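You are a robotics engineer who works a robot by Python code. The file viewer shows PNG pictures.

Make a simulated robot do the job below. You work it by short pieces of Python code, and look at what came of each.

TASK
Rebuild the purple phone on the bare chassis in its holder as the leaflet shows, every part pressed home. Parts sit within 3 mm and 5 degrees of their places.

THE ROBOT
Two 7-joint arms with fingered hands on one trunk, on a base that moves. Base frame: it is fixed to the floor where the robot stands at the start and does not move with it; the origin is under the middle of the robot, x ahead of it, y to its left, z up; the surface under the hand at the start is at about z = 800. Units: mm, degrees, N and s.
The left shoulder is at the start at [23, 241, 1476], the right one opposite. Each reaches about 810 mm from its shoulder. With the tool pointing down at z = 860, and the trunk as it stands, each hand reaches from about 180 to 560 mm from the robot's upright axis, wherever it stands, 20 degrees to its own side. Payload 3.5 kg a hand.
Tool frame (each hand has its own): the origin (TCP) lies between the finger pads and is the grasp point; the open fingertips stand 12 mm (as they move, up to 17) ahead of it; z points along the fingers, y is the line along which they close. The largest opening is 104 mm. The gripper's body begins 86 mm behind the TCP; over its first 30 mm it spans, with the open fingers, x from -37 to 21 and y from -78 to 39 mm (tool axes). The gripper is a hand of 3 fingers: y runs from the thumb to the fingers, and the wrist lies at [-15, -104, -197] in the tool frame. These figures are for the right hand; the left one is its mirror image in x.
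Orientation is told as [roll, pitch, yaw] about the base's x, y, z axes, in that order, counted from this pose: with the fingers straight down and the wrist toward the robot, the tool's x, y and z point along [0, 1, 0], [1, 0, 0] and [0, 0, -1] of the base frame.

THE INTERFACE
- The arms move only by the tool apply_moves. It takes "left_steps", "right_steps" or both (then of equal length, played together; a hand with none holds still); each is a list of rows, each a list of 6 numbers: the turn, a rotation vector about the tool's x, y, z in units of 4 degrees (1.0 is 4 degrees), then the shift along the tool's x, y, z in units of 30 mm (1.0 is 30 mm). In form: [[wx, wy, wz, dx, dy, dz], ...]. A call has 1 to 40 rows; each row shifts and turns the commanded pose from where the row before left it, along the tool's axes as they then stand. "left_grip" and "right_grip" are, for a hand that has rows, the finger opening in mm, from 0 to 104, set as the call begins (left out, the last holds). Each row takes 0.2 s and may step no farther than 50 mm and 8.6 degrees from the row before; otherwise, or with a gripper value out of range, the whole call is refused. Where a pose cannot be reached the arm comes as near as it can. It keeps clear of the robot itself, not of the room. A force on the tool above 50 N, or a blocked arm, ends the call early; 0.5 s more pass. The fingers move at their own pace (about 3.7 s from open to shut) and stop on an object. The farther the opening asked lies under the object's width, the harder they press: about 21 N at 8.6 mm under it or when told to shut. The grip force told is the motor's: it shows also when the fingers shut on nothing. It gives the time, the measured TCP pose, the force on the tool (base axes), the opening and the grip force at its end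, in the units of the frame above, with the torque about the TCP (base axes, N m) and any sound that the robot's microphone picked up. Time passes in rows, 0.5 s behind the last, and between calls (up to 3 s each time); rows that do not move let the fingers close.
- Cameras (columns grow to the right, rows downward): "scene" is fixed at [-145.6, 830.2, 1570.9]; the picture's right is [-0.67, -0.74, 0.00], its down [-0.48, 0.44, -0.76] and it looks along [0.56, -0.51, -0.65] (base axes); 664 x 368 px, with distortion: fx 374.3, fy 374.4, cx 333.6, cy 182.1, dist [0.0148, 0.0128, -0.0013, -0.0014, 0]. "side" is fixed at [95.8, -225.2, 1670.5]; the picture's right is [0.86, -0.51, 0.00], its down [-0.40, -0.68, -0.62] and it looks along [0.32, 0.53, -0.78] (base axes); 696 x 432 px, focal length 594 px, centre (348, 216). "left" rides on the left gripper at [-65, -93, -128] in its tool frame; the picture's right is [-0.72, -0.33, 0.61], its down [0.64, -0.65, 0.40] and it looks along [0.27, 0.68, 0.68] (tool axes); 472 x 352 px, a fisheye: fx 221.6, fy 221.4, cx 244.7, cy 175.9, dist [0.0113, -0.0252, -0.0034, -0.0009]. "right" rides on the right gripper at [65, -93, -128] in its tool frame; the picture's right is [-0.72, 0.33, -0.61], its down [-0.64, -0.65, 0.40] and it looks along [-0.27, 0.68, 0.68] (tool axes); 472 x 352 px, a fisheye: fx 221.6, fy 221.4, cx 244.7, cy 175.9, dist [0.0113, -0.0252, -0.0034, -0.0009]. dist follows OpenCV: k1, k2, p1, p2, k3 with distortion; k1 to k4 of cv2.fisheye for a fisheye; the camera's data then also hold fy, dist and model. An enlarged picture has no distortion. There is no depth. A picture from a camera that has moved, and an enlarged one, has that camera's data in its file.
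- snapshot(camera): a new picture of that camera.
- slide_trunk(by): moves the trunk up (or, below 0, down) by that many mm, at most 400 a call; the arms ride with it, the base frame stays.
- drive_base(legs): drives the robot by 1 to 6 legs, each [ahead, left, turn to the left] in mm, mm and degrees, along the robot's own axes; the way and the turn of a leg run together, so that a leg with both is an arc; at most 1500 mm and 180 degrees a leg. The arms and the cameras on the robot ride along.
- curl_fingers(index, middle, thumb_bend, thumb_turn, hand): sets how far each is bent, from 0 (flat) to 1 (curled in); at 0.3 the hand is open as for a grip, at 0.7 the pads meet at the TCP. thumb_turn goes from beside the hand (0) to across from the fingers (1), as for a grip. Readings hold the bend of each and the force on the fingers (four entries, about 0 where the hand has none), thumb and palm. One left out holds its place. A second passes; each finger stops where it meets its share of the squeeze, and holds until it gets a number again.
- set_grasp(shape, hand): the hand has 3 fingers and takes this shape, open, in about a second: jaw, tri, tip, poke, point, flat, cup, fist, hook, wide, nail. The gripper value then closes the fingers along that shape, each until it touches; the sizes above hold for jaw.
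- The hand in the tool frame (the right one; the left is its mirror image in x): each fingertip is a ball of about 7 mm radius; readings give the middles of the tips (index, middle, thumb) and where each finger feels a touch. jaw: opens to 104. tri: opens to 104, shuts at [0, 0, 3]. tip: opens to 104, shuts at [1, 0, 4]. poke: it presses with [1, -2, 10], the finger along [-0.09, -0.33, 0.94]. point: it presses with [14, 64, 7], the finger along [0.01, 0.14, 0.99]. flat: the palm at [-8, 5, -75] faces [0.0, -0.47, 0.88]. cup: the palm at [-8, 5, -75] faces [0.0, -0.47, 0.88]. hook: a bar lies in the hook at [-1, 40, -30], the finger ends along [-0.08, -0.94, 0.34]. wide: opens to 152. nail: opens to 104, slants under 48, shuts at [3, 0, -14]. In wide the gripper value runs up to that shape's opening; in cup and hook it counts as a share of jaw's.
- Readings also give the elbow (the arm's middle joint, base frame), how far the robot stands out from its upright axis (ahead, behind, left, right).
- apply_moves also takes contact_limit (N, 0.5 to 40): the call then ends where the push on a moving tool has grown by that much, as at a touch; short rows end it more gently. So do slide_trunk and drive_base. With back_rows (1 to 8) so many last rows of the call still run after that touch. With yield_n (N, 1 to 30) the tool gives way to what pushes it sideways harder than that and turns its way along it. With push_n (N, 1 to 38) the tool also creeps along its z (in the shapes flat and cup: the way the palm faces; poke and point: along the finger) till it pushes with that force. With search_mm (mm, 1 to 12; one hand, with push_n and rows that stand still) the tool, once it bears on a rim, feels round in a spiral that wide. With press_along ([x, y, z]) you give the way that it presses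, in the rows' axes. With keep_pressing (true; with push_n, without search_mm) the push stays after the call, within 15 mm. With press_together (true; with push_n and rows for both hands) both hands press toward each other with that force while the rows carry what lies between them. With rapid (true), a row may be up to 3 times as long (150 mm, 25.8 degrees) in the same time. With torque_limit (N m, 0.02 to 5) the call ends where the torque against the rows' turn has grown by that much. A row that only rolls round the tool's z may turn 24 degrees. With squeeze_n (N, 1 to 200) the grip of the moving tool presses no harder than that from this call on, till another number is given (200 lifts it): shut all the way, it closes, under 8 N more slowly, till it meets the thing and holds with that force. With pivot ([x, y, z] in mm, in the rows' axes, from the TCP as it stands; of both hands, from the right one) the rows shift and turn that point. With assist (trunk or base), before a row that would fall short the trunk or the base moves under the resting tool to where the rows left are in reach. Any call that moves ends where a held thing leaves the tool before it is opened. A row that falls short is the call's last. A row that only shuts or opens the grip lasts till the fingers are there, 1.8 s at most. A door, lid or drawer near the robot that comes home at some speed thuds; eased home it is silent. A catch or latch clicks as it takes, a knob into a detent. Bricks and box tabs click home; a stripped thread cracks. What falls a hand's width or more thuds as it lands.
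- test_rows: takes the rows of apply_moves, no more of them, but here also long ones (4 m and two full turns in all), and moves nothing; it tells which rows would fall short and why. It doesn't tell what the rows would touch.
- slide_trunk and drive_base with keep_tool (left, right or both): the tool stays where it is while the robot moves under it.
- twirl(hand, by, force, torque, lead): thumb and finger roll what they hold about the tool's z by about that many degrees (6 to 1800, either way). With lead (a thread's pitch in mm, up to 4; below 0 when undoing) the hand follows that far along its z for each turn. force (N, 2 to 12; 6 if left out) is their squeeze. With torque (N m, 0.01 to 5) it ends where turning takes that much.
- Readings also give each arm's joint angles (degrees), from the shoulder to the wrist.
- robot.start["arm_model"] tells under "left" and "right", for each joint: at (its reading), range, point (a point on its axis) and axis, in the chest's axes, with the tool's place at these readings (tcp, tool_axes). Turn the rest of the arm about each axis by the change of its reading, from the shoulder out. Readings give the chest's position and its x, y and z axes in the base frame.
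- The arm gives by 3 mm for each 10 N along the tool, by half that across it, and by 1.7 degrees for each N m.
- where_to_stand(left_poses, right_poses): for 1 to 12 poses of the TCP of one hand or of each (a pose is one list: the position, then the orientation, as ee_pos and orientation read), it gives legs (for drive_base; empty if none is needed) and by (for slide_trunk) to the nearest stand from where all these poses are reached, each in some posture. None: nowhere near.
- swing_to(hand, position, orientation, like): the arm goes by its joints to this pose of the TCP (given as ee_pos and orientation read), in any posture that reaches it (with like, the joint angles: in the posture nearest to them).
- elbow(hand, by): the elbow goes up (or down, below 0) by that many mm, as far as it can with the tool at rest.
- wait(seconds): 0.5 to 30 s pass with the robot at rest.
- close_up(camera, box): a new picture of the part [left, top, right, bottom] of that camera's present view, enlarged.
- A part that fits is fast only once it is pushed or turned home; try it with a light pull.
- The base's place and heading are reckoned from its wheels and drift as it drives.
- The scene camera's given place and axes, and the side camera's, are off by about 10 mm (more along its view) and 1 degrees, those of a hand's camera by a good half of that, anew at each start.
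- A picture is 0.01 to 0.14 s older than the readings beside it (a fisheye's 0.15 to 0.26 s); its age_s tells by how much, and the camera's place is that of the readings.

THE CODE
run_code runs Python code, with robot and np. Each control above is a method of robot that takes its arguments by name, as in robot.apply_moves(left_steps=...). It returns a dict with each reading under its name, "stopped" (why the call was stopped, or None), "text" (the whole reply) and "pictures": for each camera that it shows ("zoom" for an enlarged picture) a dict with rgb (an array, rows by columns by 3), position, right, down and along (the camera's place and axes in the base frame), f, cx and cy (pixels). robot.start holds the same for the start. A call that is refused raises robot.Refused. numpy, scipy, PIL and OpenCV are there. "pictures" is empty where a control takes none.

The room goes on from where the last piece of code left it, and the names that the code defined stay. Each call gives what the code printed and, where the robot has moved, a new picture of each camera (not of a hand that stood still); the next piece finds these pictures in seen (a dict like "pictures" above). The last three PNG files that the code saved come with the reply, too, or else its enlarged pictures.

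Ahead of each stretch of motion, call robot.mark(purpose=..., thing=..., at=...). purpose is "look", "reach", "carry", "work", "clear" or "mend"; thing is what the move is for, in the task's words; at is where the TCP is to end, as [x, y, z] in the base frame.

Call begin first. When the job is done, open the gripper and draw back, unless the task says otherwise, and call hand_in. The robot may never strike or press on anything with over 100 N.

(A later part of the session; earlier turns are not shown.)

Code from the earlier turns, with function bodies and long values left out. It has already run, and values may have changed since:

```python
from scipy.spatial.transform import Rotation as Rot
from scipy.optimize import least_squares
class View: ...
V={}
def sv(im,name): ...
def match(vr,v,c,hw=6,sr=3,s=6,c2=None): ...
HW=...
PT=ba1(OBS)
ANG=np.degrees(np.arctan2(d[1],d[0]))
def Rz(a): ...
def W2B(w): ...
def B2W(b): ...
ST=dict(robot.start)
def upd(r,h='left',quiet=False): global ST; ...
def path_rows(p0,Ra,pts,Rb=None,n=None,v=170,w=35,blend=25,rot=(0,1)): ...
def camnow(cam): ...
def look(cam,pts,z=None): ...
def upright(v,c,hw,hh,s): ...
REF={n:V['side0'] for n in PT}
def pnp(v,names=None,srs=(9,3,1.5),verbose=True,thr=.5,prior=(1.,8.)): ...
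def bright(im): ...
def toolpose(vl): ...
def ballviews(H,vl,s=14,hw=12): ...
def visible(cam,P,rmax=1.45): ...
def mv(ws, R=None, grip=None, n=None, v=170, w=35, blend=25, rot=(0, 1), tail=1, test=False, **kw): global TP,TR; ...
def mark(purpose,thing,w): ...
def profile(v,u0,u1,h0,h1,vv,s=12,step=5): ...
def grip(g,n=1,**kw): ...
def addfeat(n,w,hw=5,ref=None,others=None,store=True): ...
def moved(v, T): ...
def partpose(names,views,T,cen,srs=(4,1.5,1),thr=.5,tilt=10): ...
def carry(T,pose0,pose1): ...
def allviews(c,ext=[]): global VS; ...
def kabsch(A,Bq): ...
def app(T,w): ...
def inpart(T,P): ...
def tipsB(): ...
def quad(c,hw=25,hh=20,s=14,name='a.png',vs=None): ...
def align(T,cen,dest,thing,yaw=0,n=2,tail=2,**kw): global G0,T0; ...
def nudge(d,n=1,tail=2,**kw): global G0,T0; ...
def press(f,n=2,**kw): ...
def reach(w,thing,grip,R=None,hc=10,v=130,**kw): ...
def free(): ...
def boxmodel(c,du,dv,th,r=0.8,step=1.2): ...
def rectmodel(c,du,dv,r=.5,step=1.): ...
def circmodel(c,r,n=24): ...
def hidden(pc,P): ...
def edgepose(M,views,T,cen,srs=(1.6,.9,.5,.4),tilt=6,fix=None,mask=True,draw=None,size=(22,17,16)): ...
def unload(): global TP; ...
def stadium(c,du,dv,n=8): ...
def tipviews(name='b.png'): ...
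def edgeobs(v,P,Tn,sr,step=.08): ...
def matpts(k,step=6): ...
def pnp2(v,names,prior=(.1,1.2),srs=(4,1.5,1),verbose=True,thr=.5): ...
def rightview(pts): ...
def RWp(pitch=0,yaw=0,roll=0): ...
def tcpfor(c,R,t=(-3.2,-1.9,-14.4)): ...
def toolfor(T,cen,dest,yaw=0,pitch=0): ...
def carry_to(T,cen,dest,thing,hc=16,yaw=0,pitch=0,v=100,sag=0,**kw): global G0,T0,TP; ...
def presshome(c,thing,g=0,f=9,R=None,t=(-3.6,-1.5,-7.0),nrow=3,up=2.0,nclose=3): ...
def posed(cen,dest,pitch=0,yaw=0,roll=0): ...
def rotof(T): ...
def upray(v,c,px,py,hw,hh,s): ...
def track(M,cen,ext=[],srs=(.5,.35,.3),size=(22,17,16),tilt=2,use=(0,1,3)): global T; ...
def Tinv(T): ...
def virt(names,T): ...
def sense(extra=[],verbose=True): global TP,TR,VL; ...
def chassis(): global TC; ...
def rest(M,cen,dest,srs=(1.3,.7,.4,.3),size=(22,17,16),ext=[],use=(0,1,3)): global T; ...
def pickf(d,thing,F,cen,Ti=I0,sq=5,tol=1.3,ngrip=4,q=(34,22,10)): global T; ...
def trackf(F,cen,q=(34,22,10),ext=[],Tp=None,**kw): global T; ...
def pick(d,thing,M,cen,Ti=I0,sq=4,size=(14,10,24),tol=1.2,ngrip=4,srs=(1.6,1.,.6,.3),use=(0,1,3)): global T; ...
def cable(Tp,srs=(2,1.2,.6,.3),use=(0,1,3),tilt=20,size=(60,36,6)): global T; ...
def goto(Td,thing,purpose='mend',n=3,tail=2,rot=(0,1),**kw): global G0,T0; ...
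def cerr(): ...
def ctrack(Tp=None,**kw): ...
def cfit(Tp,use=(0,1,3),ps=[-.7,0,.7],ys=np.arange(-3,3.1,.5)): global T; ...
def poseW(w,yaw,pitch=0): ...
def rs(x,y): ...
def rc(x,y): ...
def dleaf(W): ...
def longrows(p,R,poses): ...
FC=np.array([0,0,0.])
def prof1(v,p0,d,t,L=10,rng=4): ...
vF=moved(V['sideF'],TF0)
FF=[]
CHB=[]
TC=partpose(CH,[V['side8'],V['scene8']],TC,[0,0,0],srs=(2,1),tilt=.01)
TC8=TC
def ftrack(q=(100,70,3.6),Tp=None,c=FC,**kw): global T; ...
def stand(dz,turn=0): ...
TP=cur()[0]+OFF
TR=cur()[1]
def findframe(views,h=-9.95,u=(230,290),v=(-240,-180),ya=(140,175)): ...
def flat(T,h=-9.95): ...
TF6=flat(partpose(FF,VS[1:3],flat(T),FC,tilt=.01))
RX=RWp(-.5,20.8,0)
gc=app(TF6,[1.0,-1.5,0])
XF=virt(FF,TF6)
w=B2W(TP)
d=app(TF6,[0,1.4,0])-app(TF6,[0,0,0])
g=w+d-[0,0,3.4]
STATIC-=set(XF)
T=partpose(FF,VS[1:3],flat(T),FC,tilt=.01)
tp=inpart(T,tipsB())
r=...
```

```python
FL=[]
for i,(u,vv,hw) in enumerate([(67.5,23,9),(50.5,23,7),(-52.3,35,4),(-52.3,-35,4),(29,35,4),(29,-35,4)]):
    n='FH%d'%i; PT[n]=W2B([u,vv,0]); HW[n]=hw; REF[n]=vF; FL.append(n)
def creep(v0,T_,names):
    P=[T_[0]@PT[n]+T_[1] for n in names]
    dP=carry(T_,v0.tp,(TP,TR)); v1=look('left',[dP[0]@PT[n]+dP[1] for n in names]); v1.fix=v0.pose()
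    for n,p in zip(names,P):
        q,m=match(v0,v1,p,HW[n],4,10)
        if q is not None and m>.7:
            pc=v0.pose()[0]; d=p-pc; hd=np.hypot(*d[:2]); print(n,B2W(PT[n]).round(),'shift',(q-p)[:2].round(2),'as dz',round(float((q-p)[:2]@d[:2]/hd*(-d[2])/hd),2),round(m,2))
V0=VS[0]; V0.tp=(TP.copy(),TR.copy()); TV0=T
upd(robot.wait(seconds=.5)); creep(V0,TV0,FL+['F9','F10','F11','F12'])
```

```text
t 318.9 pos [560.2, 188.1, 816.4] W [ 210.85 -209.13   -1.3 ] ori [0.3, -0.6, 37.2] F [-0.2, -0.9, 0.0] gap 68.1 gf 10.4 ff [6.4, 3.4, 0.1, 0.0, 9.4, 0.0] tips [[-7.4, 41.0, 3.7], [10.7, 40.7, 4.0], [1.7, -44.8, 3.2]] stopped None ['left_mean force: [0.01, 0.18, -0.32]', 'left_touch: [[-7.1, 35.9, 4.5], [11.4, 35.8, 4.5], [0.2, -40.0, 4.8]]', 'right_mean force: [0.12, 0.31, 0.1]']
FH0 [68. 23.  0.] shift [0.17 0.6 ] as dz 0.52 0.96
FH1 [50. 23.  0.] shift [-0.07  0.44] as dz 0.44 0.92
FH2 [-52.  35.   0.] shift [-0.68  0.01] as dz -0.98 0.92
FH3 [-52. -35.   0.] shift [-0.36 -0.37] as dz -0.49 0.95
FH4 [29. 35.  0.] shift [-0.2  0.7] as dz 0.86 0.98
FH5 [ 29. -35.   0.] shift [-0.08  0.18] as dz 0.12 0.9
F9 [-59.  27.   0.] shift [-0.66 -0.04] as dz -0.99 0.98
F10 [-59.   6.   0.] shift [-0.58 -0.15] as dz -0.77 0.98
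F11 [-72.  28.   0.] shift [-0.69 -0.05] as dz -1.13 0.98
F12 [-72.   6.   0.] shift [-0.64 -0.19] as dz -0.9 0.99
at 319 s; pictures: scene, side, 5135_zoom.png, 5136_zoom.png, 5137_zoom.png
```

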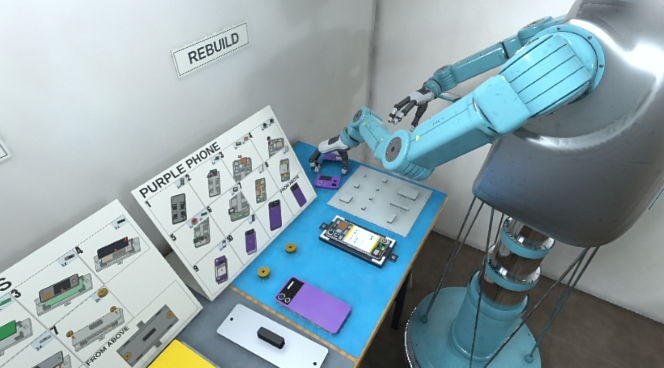

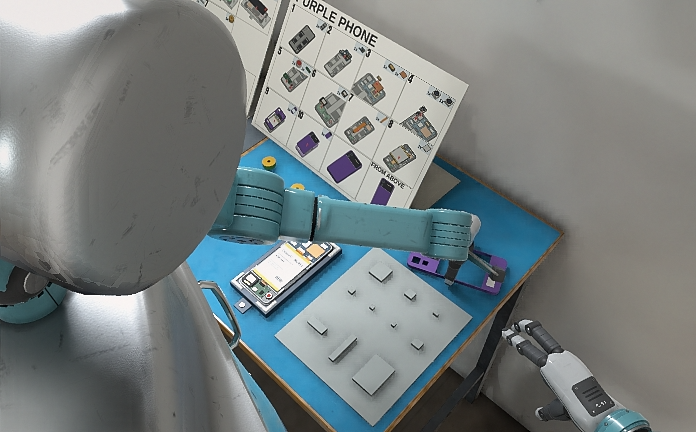

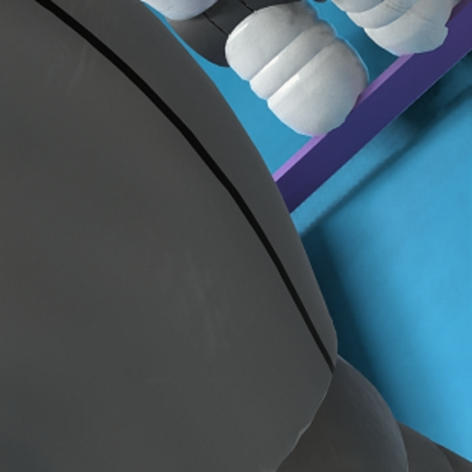

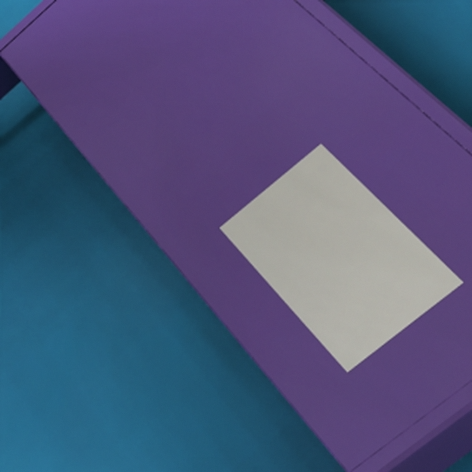

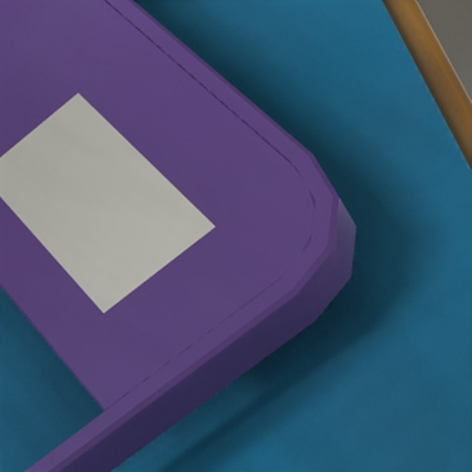

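```python
def creep(v0,T_,tp0,names):
    P=[T_[0]@PT[n]+T_[1] for n in names]
    dP=carry(T_,tp0,(TP,TR)); v1=look('left',[dP[0]@PT[n]+dP[1] for n in names]); v1.fix=v0.pose(); ob=[]
    for n,p in zip(names,P):
        q,m=match(v0,v1,p,HW[n],5,10)
        if q is not None and m>.7: ob.append((PT[n],v1.ray(v1.norm(q))))
    c=W2B(FC)
    def mk(x):
        R=Rz(ANG)@Rot.from_rotvec(np.radians(x[:3])).as_matrix()@Rz(-ANG); return T_[0]@R,T_[0]@(c+Rz(ANG)@x[3:]-R@c)+T_[1]
    def res(x):
        R,t=mk(x); return np.concatenate([np.cross(d,R@X+t-p)/.05 for X,(p,d) in ob])
    s=least_squares(res,np.zeros(6),loss='soft_l1'); T1=mk(s.x)
    print(len(ob),'rot',s.x[:3],'shift',s.x[3:],'rms',np.sqrt(np.mean(s.fun**2))*.05,'at pads',[inpart(T_,T1[0]@W2B(k)+T1[1])-k for k in np.array([[-6,-37.5,0],[11,-37.5,0],[0,37.5,0.]])])
    return v1,T1
V1,TV1=creep(V0,TV0,V0.tp,FL+['F9','F10','F11','F12'])
tb=tipsB(); vs3=[look('left',tb),look('scene',tb),look('right',tb,z=12)]; vs3[0].fix=V0.pose(); vs3[2].fix=VS[3].fix
sv(np.vstack([np.hstack([bright(upright(v,p,20,14,14)) for v in vs3]) for p in (tb[:2].mean(0),tb[2])]),'a.png')
```

```text
10 rot [ 0.   -0.06 -0.39] shift [0.2  0.13 0.05] rms 0.05960697461996681 at pads [array([-0.05,  0.17,  0.04]), array([-0.05,  0.05,  0.06]), array([0.45, 0.12, 0.05])]
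at 319 s; pictures: a.png
```

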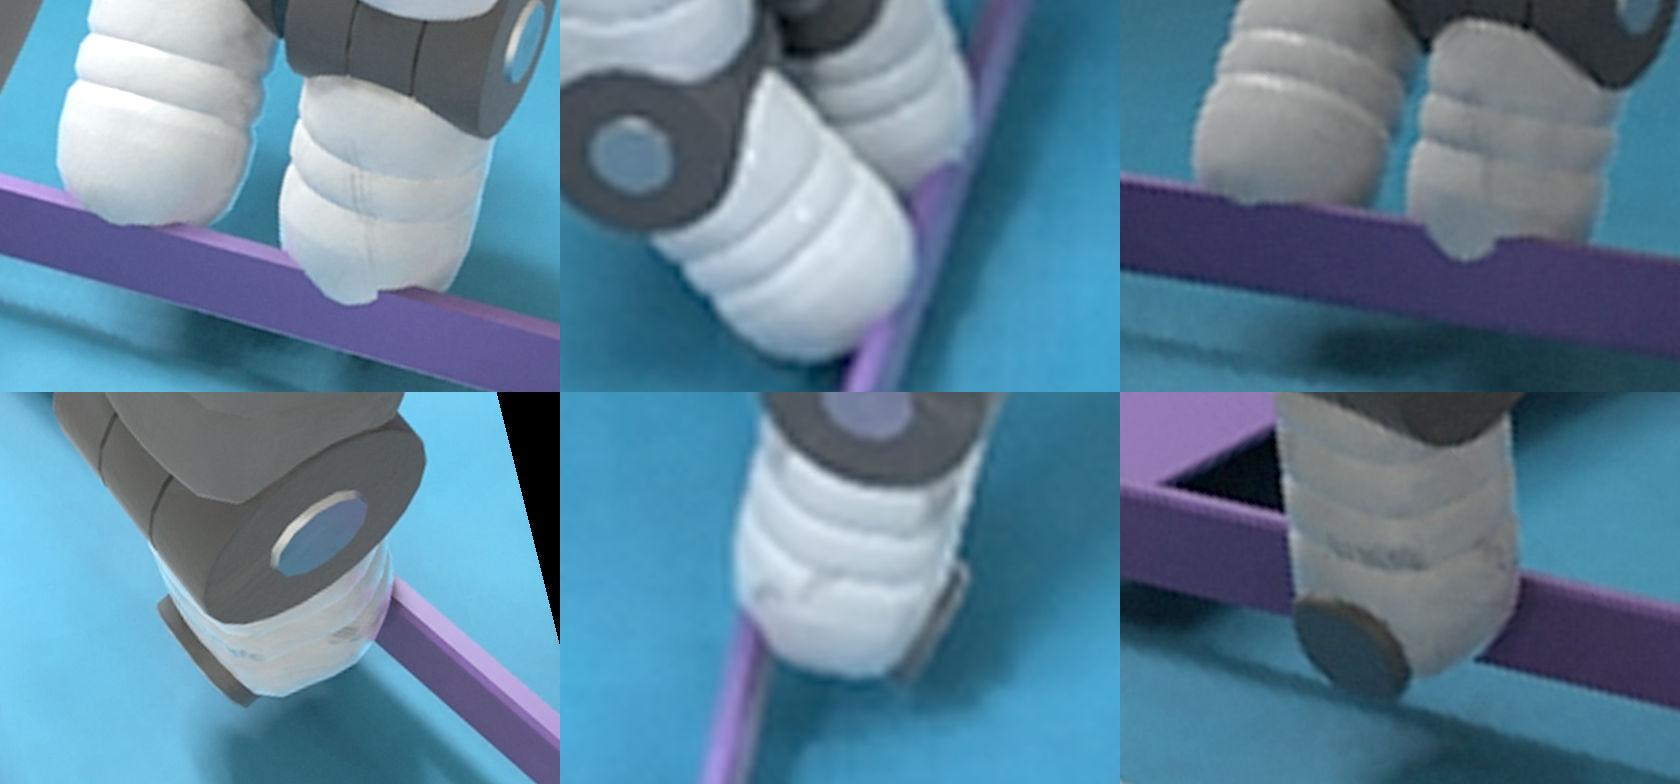

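```python
c=ftrack(Tp=TV1,srs=(2,1))
SF=app(TC,[.4,-.25,0]); SF[2]=6.6; print(SF)
Td=posed(FC,np.r_[SF[:2],17.],0,0,0)
G0=(TP.copy(),TR.copy()); T0=T; dR=Td[0]@T[0].T; w1=B2W(dR@(TP-T[1])+Td[1]); w=B2W(TP); R1=dR@TR
path=[w+[-4,0,22],[110,-185,28],w1+[2,-8,9],w1]
rows=path_rows(TP,TR,[W2B(x) for x in path],R1,None,170,39,45,(.06,.9))
p,R=TP.copy(),TR.copy(); dm=[]
for row in rows:
    p=p+R@np.array(row[3:])*30; R=R@Rot.from_rotvec(np.radians(np.array(row[:3])*4)).as_matrix(); Tk=carry(T0,G0,(p,R))
    cs=np.array([app(Tk,[a,b,-7.75]) for a in (82,0,-82) for b in (37.5,-37.5)]); hp=B2W(p+np.array([[15,-104,-197],[-65,-93,-128],[0,75,-40.]])@R.T)
    dm.append((round(dleaf(cs).min()),round(dleaf(hp).min()),round(cs[:,2].min())))
print(len(rows),dm); t=robot.test_rows(left_steps=rows)['text']; print(t)
if t.startswith('every') and min(d[0] for d in dm)>25:
    V0=VS[0]; V0.tp=(TP.copy(),TR.copy()); TV0=T
    mark('carry','mid frame',w1)
    r=mv(path,R1,v=170,w=39,blend=45,rot=(.06,.9),tail=2)
    CH=CHB
    c=ftrack(srs=(6,2,1)); print(inpart(T,tipsB()),c-SF); creep(V0,TV0,V0.tp,FL+['F9','F10','F11','F12'])
```

```text
left pts 2 / 2 edges 43 / 43 dp [-0.8  -2.31  0.17] drot [-0.02  0.04 -0.03]
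true W [ 211.61 -210.69   -1.69] ori [ 0.16 -0.53 20.79] off [ 1.17 -1.29 -0.38]
pred [ 209.46 -211.54   -4.74]
part centre W [ 209.55 -211.53   -4.71] rot(u,v,z) [ -0.24   1.16 110.56] {'side': [3, 3], 'scene': [11, 11], 'left': [4, 4], 'right': [9, 9]}
tips in part [[ -7.15 -43.28  -0.64]
 [  1.6   42.56  -0.38]]
ends [ 180.76 -134.77   -6.36] [ 238.34 -288.29   -3.05]
[ 0.82 -0.48  6.6 ]
22 [(36, 106, -12), (34, 104, -6), (30, 99, 3), (27, 98, 7), (25, 100, 10), (27, 104, 12), (31, 110, 13), (34, 116, 15), (37, 120, 16), (40, 123, 16), (42, 126, 17), (46, 130, 17), (52, 137, 17), (59, 145, 17), (67, 155, 17), (77, 168, 18), (88, 182, 18), (100, 196, 18), (107, 202, 17), (111, 205, 15), (111, 205, 11), (111, 205, 9)]
every row is in reach
left fingertips at the last pose, as now bent (base frame): [[304.0, 289.0, 834.0], [321.0, 294.0, 835.0], [287.0, 374.0, 835.0]]
at 319 s; pictures: scene, side, a.png
```

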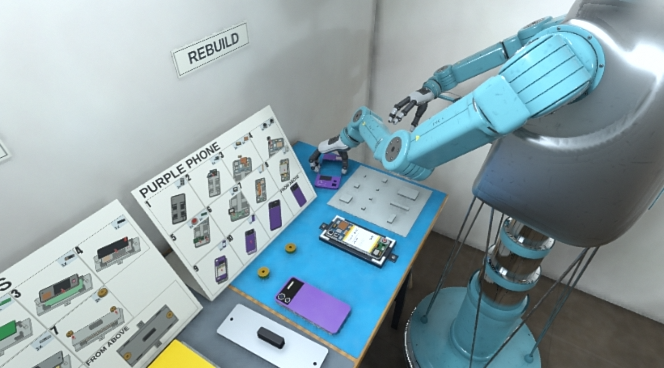

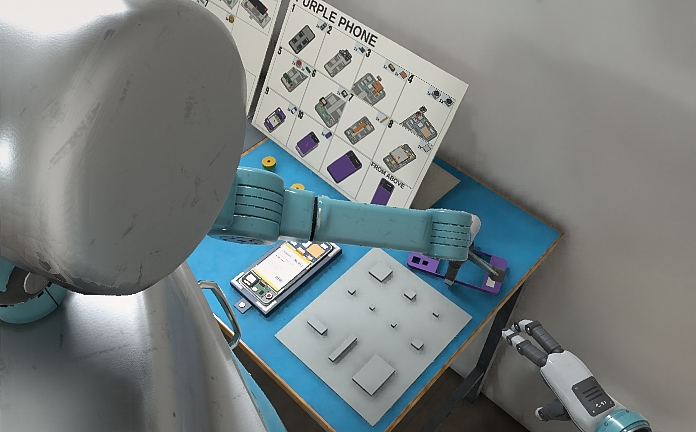

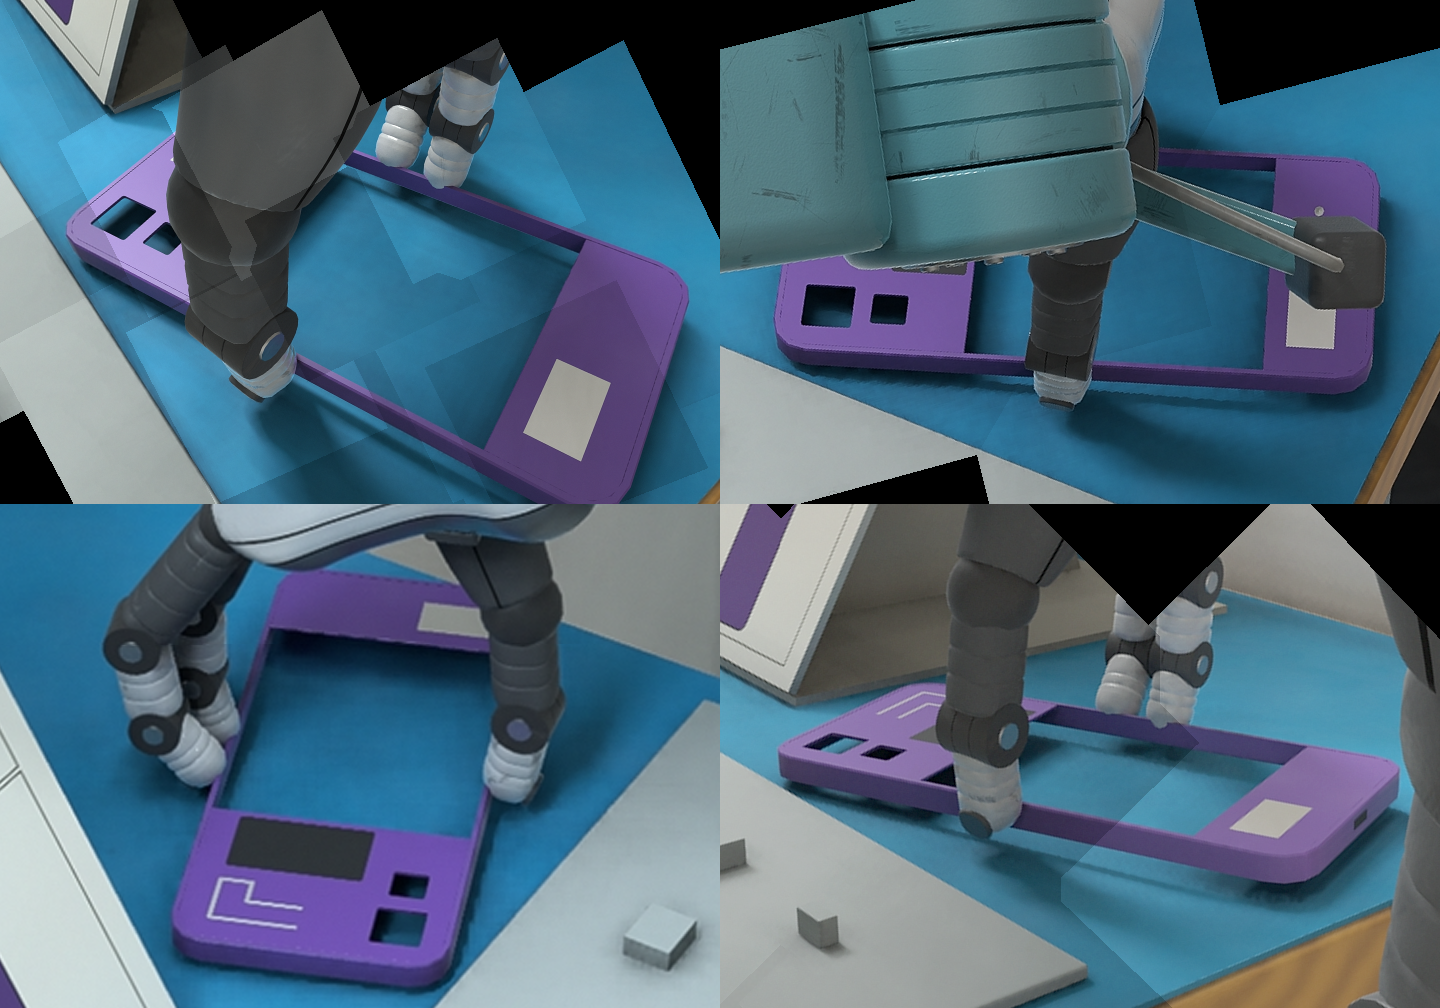

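```python
path=[w+[-6,-2,22],[105,-198,27],w1+[2,-8,9],w1]
V0=VS[0]; V0.tp=(TP.copy(),TR.copy()); TV0=T
t=robot.test_rows(left_steps=path_rows(TP,TR,[W2B(x) for x in path],R1,None,170,39,50,(.1,.92)))['text']; print(t)
if t.startswith('every'):
    mark('carry','mid frame',w1)
    r=mv(path,R1,v=170,w=39,blend=50,rot=(.1,.92),tail=2)
    CH=CHB
    c=ftrack(srs=(6,2,1)); print(inpart(T,tipsB()),c-SF); creep(V0,TV0,V0.tp,FL+['F9','F10','F11','F12'])
```

```text
every row is in reach
left fingertips at the last pose, as now bent (base frame): [[304.0, 289.0, 834.0], [321.0, 294.0, 835.0], [287.0, 373.0, 835.0]]
t 324.0 pos [299.5, 331.8, 838.9] W [ 2.16  3.15 21.2 ] ori [1.3, -0.2, -73.3] F [-0.2, -0.5, -0.2] gap 68.1 gf 10.0 ff [6.3, 3.3, 0.0, 0.1, 9.1, 0.0] tips [[-7.4, 41.0, 3.7], [10.7, 40.7, 4.0], [1.7, -44.8, 3.2]] stopped None ['left_mean force: [-0.16, 0.07, -0.19]', 'left_touch: [[-6.8, 35.8, 4.9], [10.3, 36.3, 4.7], [1.4, -40.0, 5.5]]', 'right_mean force: [-0.26, -0.04, 0.03]', "left joints allow a turn about the tool's z of: [200.0, -10.0]"]
left pts 12 / 14 edges 46 / 46 dp [ 1.66  0.11 -0.05] drot [ 0.15 -0.05  0.  ]
true W [ 2.5  -1.39 20.36] ori [  1.16  -0.09 -89.64] off [ 1.63 -4.25 -0.84]
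pred [ 2.49  0.86 17.36]
part centre W [ 2.97  0.96 16.85] rot(u,v,z) [ 0.31  0.48 -0.18] {'side': [10, 10], 'scene': [7, 7], 'left': [4, 4], 'right': [12, 12]}
tips in part [[ -7.4  -43.42  -0.1 ]
 [  0.88  42.46   0.06]]
ends [84.97  0.7  16.16] [-79.02   1.23  17.54]
[[ -7.4  -43.42  -0.1 ]
 [ 10.7  -42.95   0.11]
 [  0.88  42.46   0.06]] [ 2.15  1.44 10.25]
9 rot [ 0.09  0.23 -0.55] shift [0.4  0.03 0.08] rms 0.07272593713696994 at pads [array([0.05, 0.09, 0.05]), array([ 0.05, -0.08, -0.02]), array([0.76, 0.03, 0.14])]
at 324 s; pictures: scene, left, side, a.png
```

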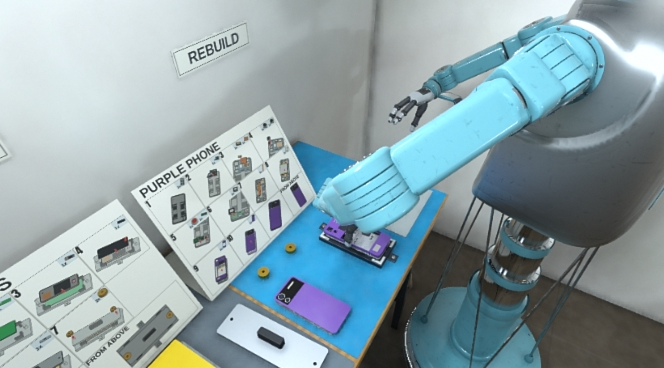

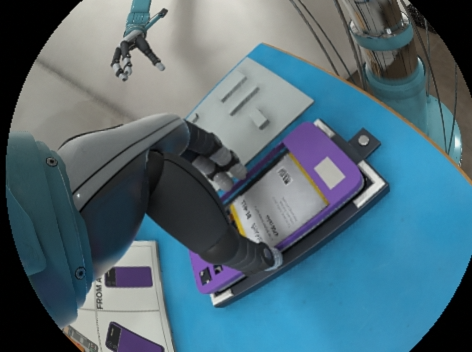

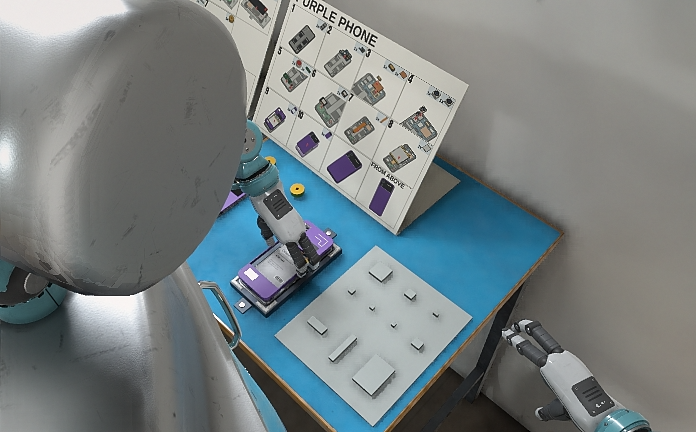

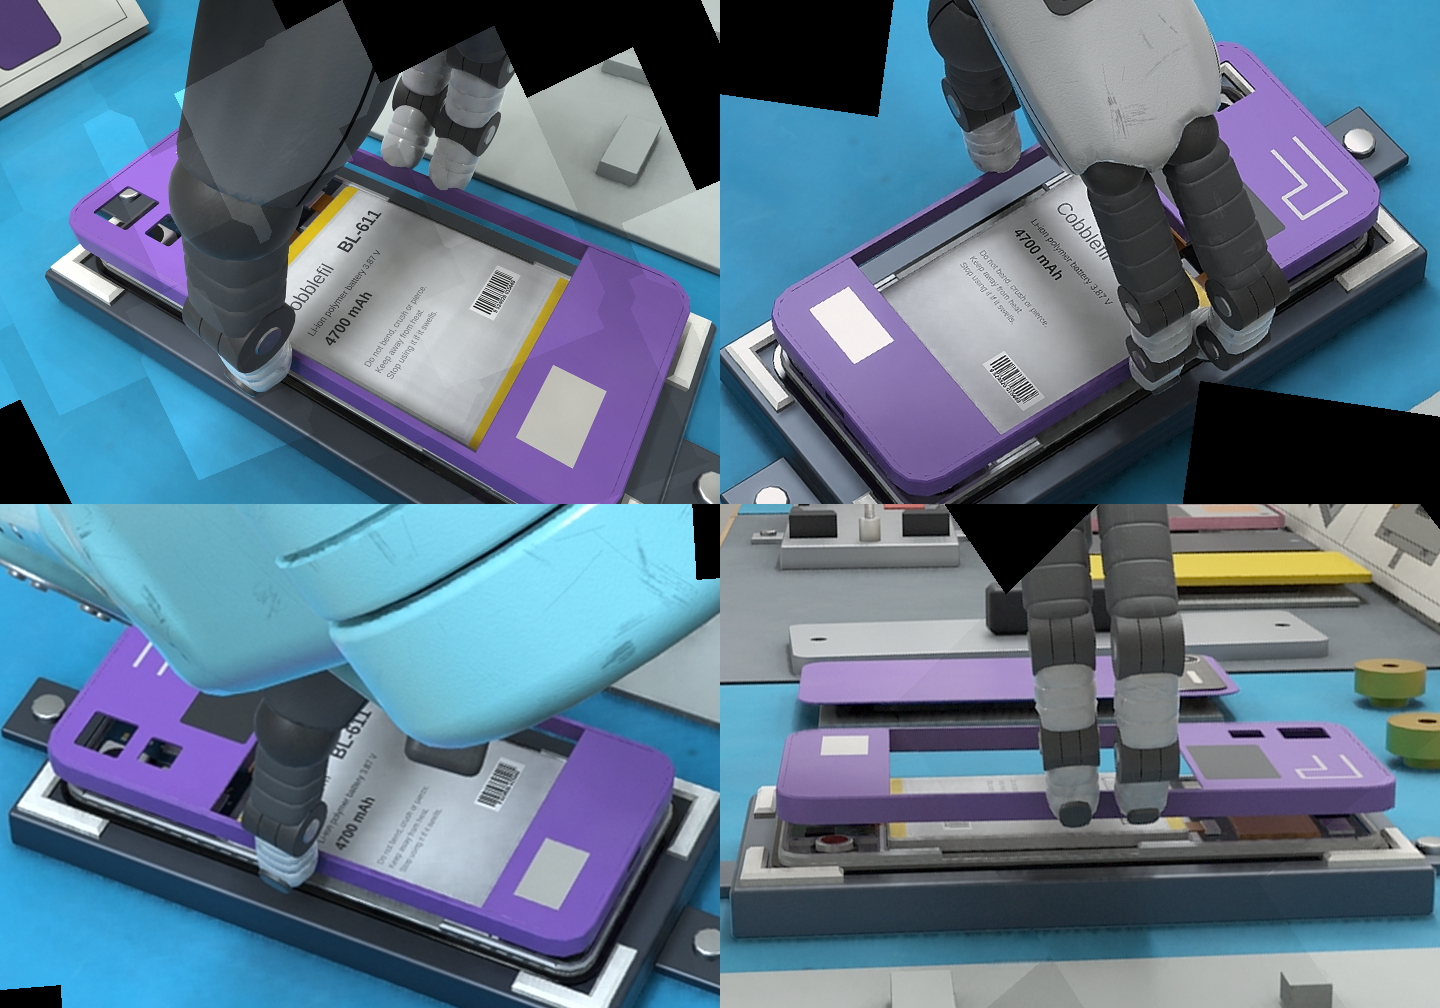

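```python
for k in ('side8','scene8'):
    v=moved(V[k],TC8); print(k,'top',prof1(v,[80,0,2],[1,0,0],[0,1,0],10,3),'bot',prof1(v,[-79,-5,2],[1,0,0],[0,1,0],10,3),'left',prof1(v,[45,35,2],[0,1,0],[1,0,0],8,3),'right',prof1(v,[50,-35,2],[0,1,0],[1,0,0],8,3))
def chassis2():
    global TC
    P=[PT[n] for n in CH]; TC=partpose(CH,[VS[0],look('side',P),look('scene',P)],TC,[0,0,0],srs=(2,1),tilt=.01)
chassis2(); SF=app(TC,[.4,-.25,0]); SF[2]=6.6; print(SF)
r=goto(posed(FC,np.r_[SF[:2],11.6]),'mid frame','carry',n=3)
c=ftrack(srs=(4,2,1)); print(c-SF)
```

```text
side8 top [(77.16, 13.7), (77.68, 15.6), (78.76, 25.0), (79.88, 25.2), (80.72, 17.1)] bot [(-80.88, 24.1), (-80.16, 21.1), (-79.08, 32.9), (-77.96, 40.3), (-77.24, 11.7)] left [(32.36, 8.4), (33.52, 27.6), (34.72, 31.2), (35.2, 15.6)] right [(-36.48, 12.9), (-35.4, 28.4), (-34.16, 28.6), (-33.64, 10.6)]
scene8 top [(77.12, 3.8), (77.72, 7.1), (78.88, 3.8), (80.12, 9.5), (80.92, 4.0)] bot [(-80.04, 10.2), (-77.8, 8.2), (-76.2, 4.2)] left [(34.88, 6.2), (36.08, 13.6), (37.0, 5.1), (37.76, 6.0)] right [(-35.32, 6.0), (-34.0, 7.8), (-32.72, 15.0)]
part centre W [ 0.44 -0.23  0.16] rot(u,v,z) [ 0.02 -0.01 -0.05] {'side': [8, 8], 'scene': [8, 8], 'left': [9, 9], 'right': [0, 0]}
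[ 0.84 -0.48  6.6 ]
t 325.1 pos [297.4, 327.0, 832.3] W [-1.23 -0.85 14.6 ] ori [1.8, -0.3, -73.2] F [0.0, 0.0, 0.2] gap 68.1 gf 9.7 ff [6.3, 3.2, 0.0, 0.0, 9.1, 0.1] tips [[-7.4, 41.0, 3.7], [10.7, 40.7, 4.0], [1.7, -44.8, 3.2]] stopped None ['left_mean force: [-0.16, -0.5, -0.29]', 'left_touch: [[-7.0, 35.9, 5.0], [11.0, 36.7, 5.5], [0.6, -40.1, 4.0]]', 'right_mean force: [0.27, -0.43, 0.25]', "left joints allow a turn about the tool's z of: [200.0, -10.0]"]
left pts 14 / 15 edges 14 / 14 dp [ 1.67 -0.39  0.62] drot [ 0.01 -0.07 -0.01]
true W [ 1.23 -3.97 14.69] ori [  1.96  -0.39 -89.65] off [ 3.25 -2.29  0.1 ]
pred [ 1.75 -1.64 11.18]
part centre W [ 1.17 -1.69 11.02] rot(u,v,z) [ 0.02 -0.19  0.17] {'side': [10, 10], 'scene': [7, 7], 'left': [0, 4], 'right': [13, 13]}
tips in part [[ -7.09 -43.33   0.04]
 [  1.72  42.5    0.21]]
ends [83.17 -1.45 11.29] [-80.83  -1.93  10.75]
[ 0.33 -1.21  4.42]
at 325 s; pictures: scene, left, side, a.png
```

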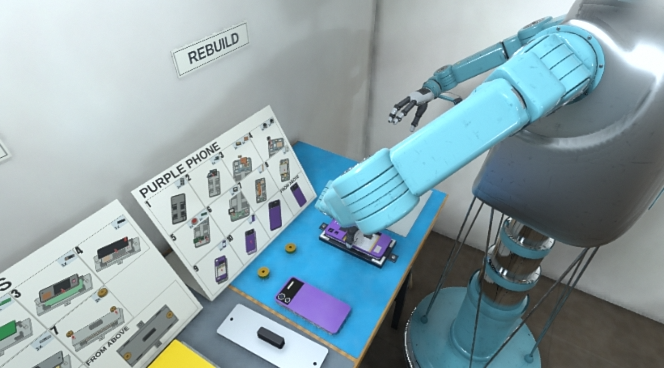

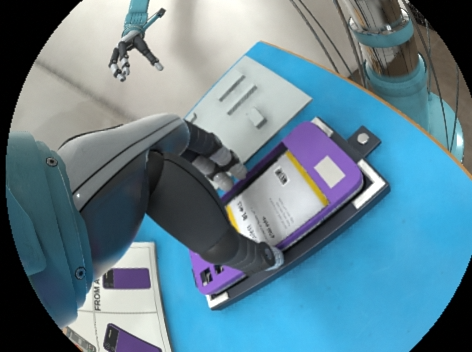

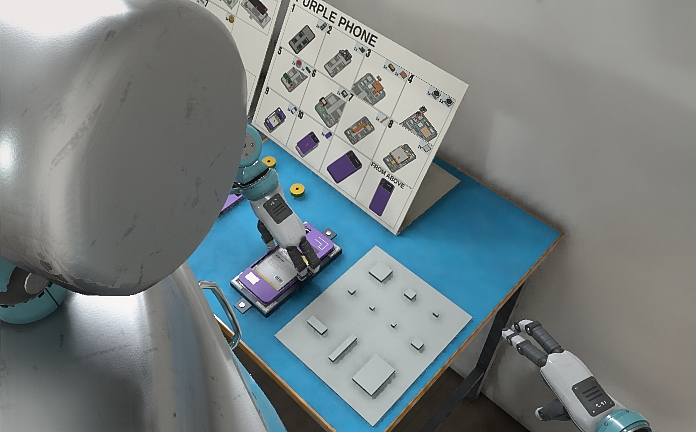

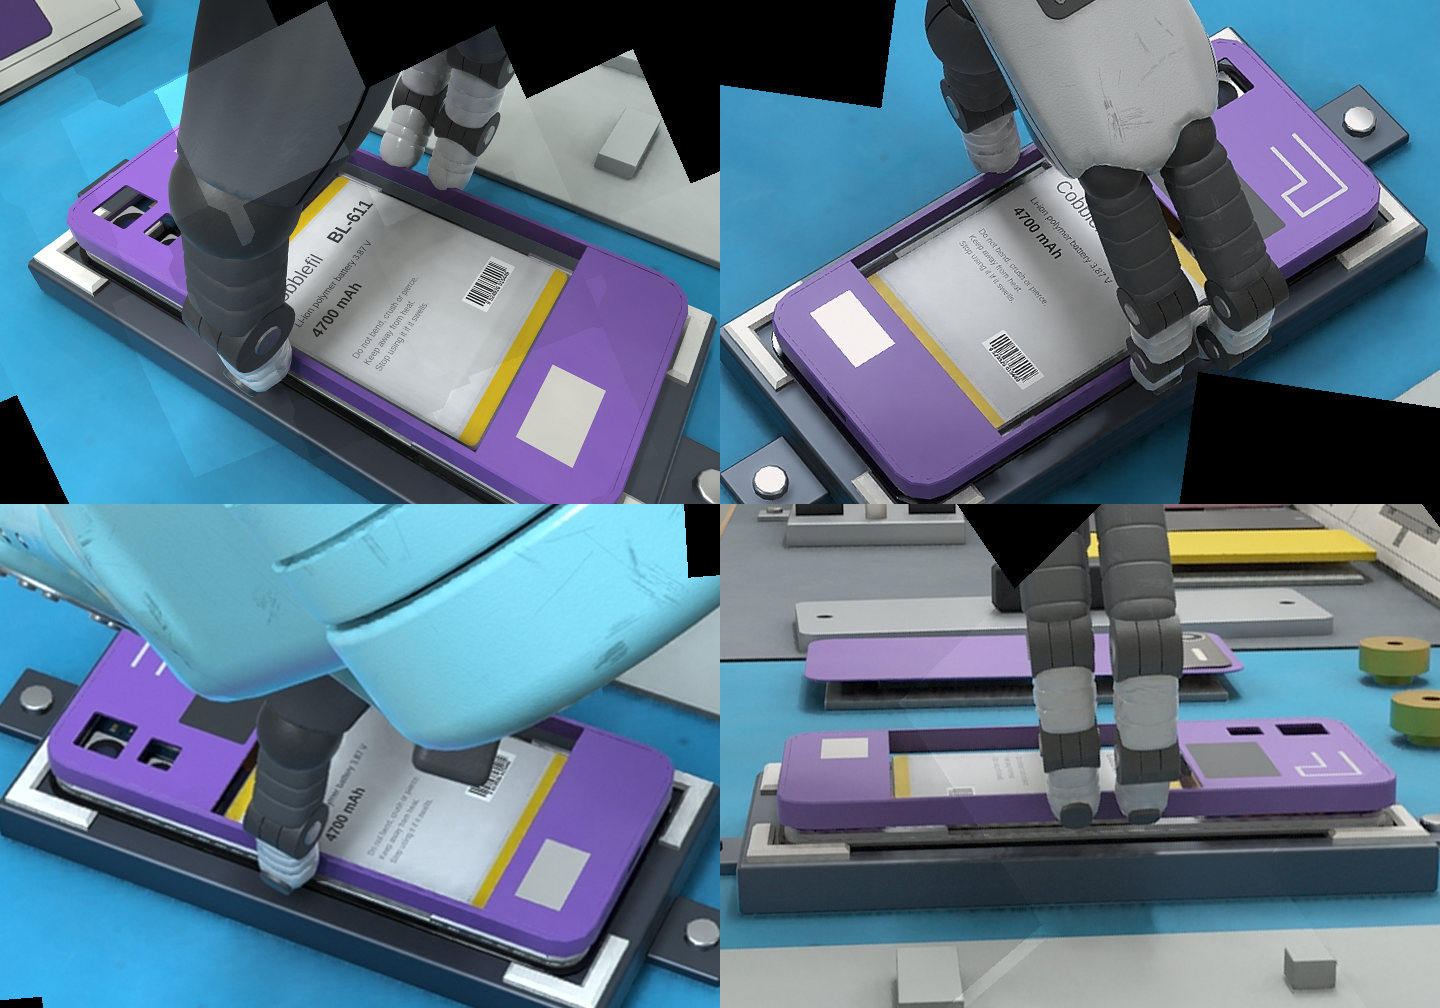

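```python
SF[:2]=app(TC,[.4,-.32,0])[:2]
mark('carry','mid frame',B2W(TP)+[-.35,1.2,-4.4])
r=nudge([-.4,1.25,-.5],n=1)
c=ftrack(srs=(3,1.5,1)); print(c-SF)
if np.abs((c-SF)[:2]).max()<.55:
    r=nudge([-(c-SF)[0]*.6,-(c-SF)[1]*.6,6.5-c[2]],n=4,contact_limit=3)
    c=ftrack(srs=(4,2,1)); print(c-SF)
```

```text
t 325.8 pos [297.4, 328.9, 831.7] W [-0.68  0.97 14.  ] ori [1.8, -0.3, -73.2] F [-0.2, 1.2, -0.1] gap 68.1 gf 9.7 ff [6.3, 3.2, 0.1, 0.1, 9.0, 0.0] tips [[-7.4, 41.0, 3.7], [10.7, 40.7, 4.0], [1.7, -44.8, 3.2]] stopped None ['left_mean force: [-0.29, -0.18, -0.46]', 'left_touch: [[-7.0, 36.3, 4.6], [11.5, 36.0, 5.2], [0.1, -39.2, 4.8]]', 'right_mean force: [-0.15, 0.24, 0.15]', "left joints allow a turn about the tool's z of: [200.0, -10.0]"]
left pts 13 / 13 edges 14 / 14 dp [3.08 0.58 0.12] drot [ 0.08 -0.03 -0.05]
true W [ 0.31 -2.93 14.19] ori [  1.85  -0.29 -89.65] off [ 2.06 -3.46  0.19]
pred [ 0.24 -0.64 10.52]
part centre W [ 0.22 -0.27 10.7 ] rot(u,v,z) [ 0.17 -0.12  0.21] {'side': [10, 10], 'scene': [7, 7], 'left': [0, 4], 'right': [12, 12]}
tips in part [[ -7.1  -43.69  -0.1 ]
 [  1.77  42.13  -0.01]]
ends [82.22  0.03 10.87] [-81.78  -0.58  10.54]
[-0.63  0.27  4.1 ]
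at 326 s; pictures: scene, side, a.png
```

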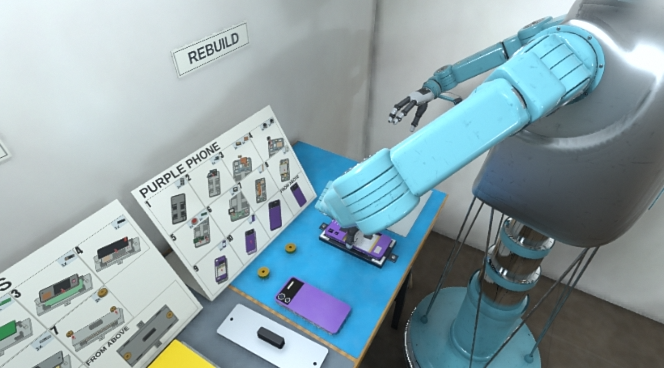

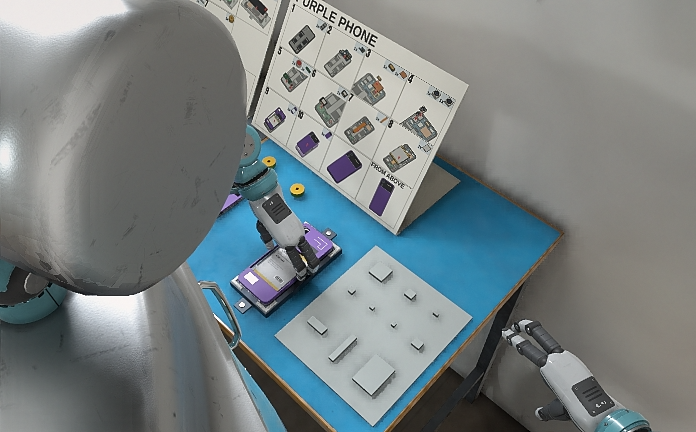

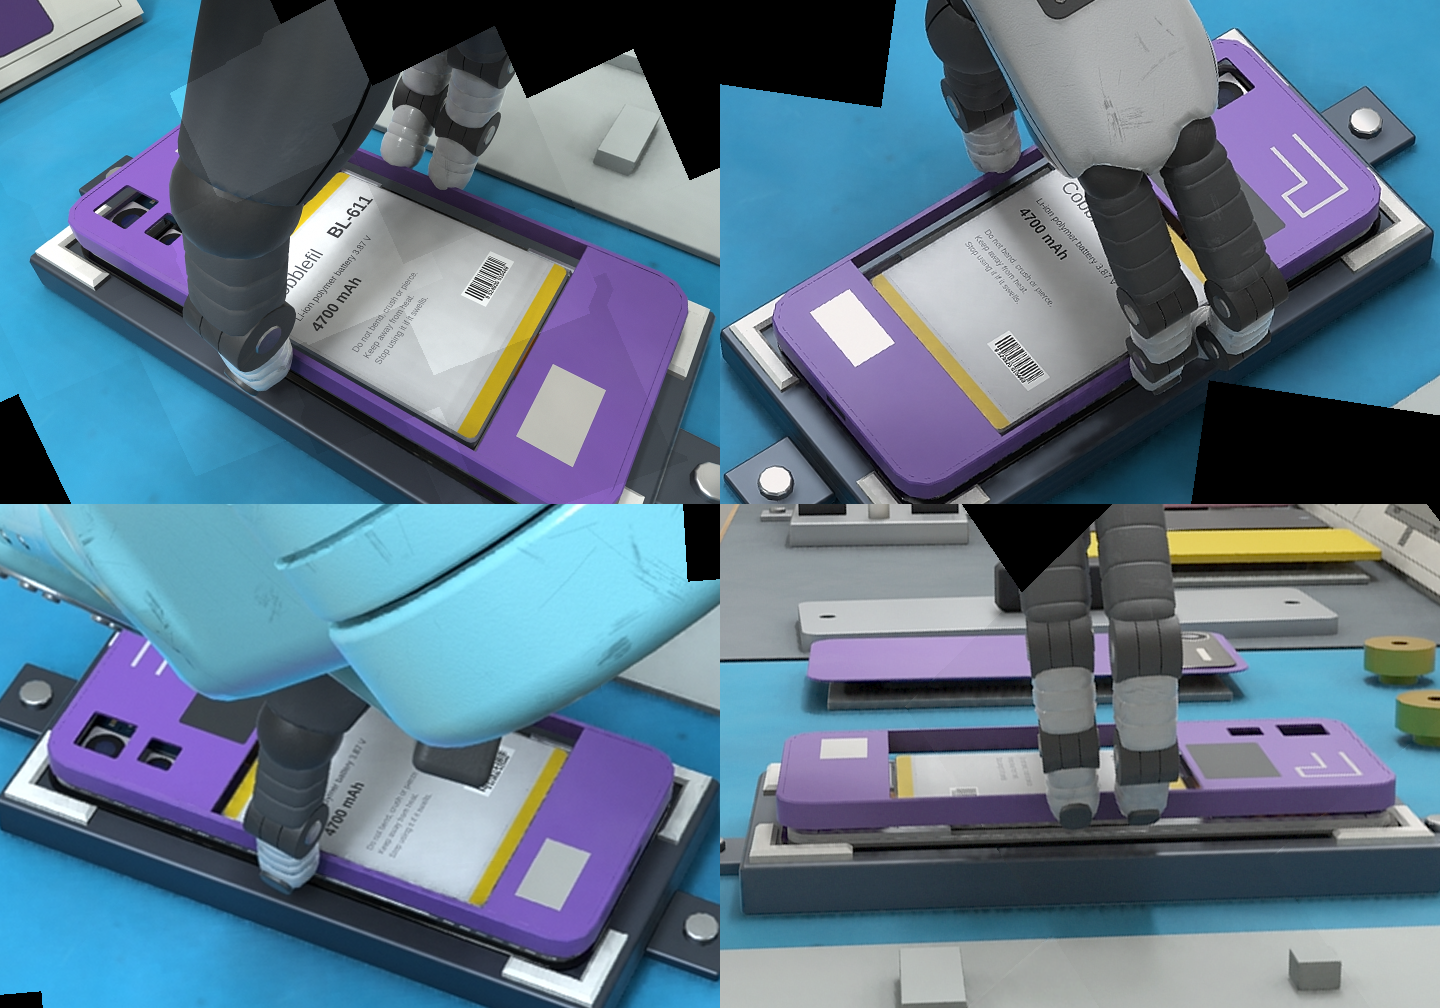

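```python
G0=(TP.copy(),TR.copy()); T0=T; w=B2W(TP)
mark('carry','mid frame',w+[.5,-.2,-4.1])
r=mv([w+[.5,-.2,-.6],w+[.5,-.2,-4.1]],Rz(-.15)@TR,n=4,blend=.5,rot=(0,.25),tail=2,contact_limit=3)
c=ftrack(srs=(4,2,1)); print(c-SF)
```

```text
t 327.2 pos [297.7, 328.6, 828.0] W [-0.48  0.6  10.3 ] ori [1.8, -0.3, -73.2] F [0.2, 0.2, -0.1] gap 68.1 gf 9.8 ff [6.1, 3.7, 0.0, 0.0, 9.6, 0.0] tips [[-7.4, 41.0, 3.7], [11.0, 41.1, 2.8], [1.7, -44.8, 3.2]] stopped None ['left_mean force: [0.48, -0.16, 0.57]', 'left_touch: [[-7.2, 36.0, 4.3], [10.6, 35.7, 5.5], [0.3, -40.0, 4.8]]', 'right_mean force: [0.16, 0.04, -0.04]', "left joints allow a turn about the tool's z of: [200.0, -20.0]"]
left pts 10 / 14 edges 14 / 14 dp [ 2.57 -0.49  0.24] drot [ 0.13  0.06 -0.09]
true W [ 0.21 -2.46 10.39] ori [  1.71  -0.14 -89.73] off [ 1.54 -2.74  0.09]
pred [0.12 0.2  6.91]
part centre W [ 0.02 -0.15  7.05] rot(u,v,z) [ 0.2  -0.19  0.08] {'side': [10, 10], 'scene': [6, 7], 'left': [0, 4], 'right': [10, 10]}
tips in part [[ -6.97 -43.34  -0.31]
 [  1.82  42.49  -0.07]]
ends [82.02 -0.05  7.32] [-81.98  -0.26   6.78]
[-0.82  0.39  0.45]
at 327 s; pictures: scene, left, side, a.png
```

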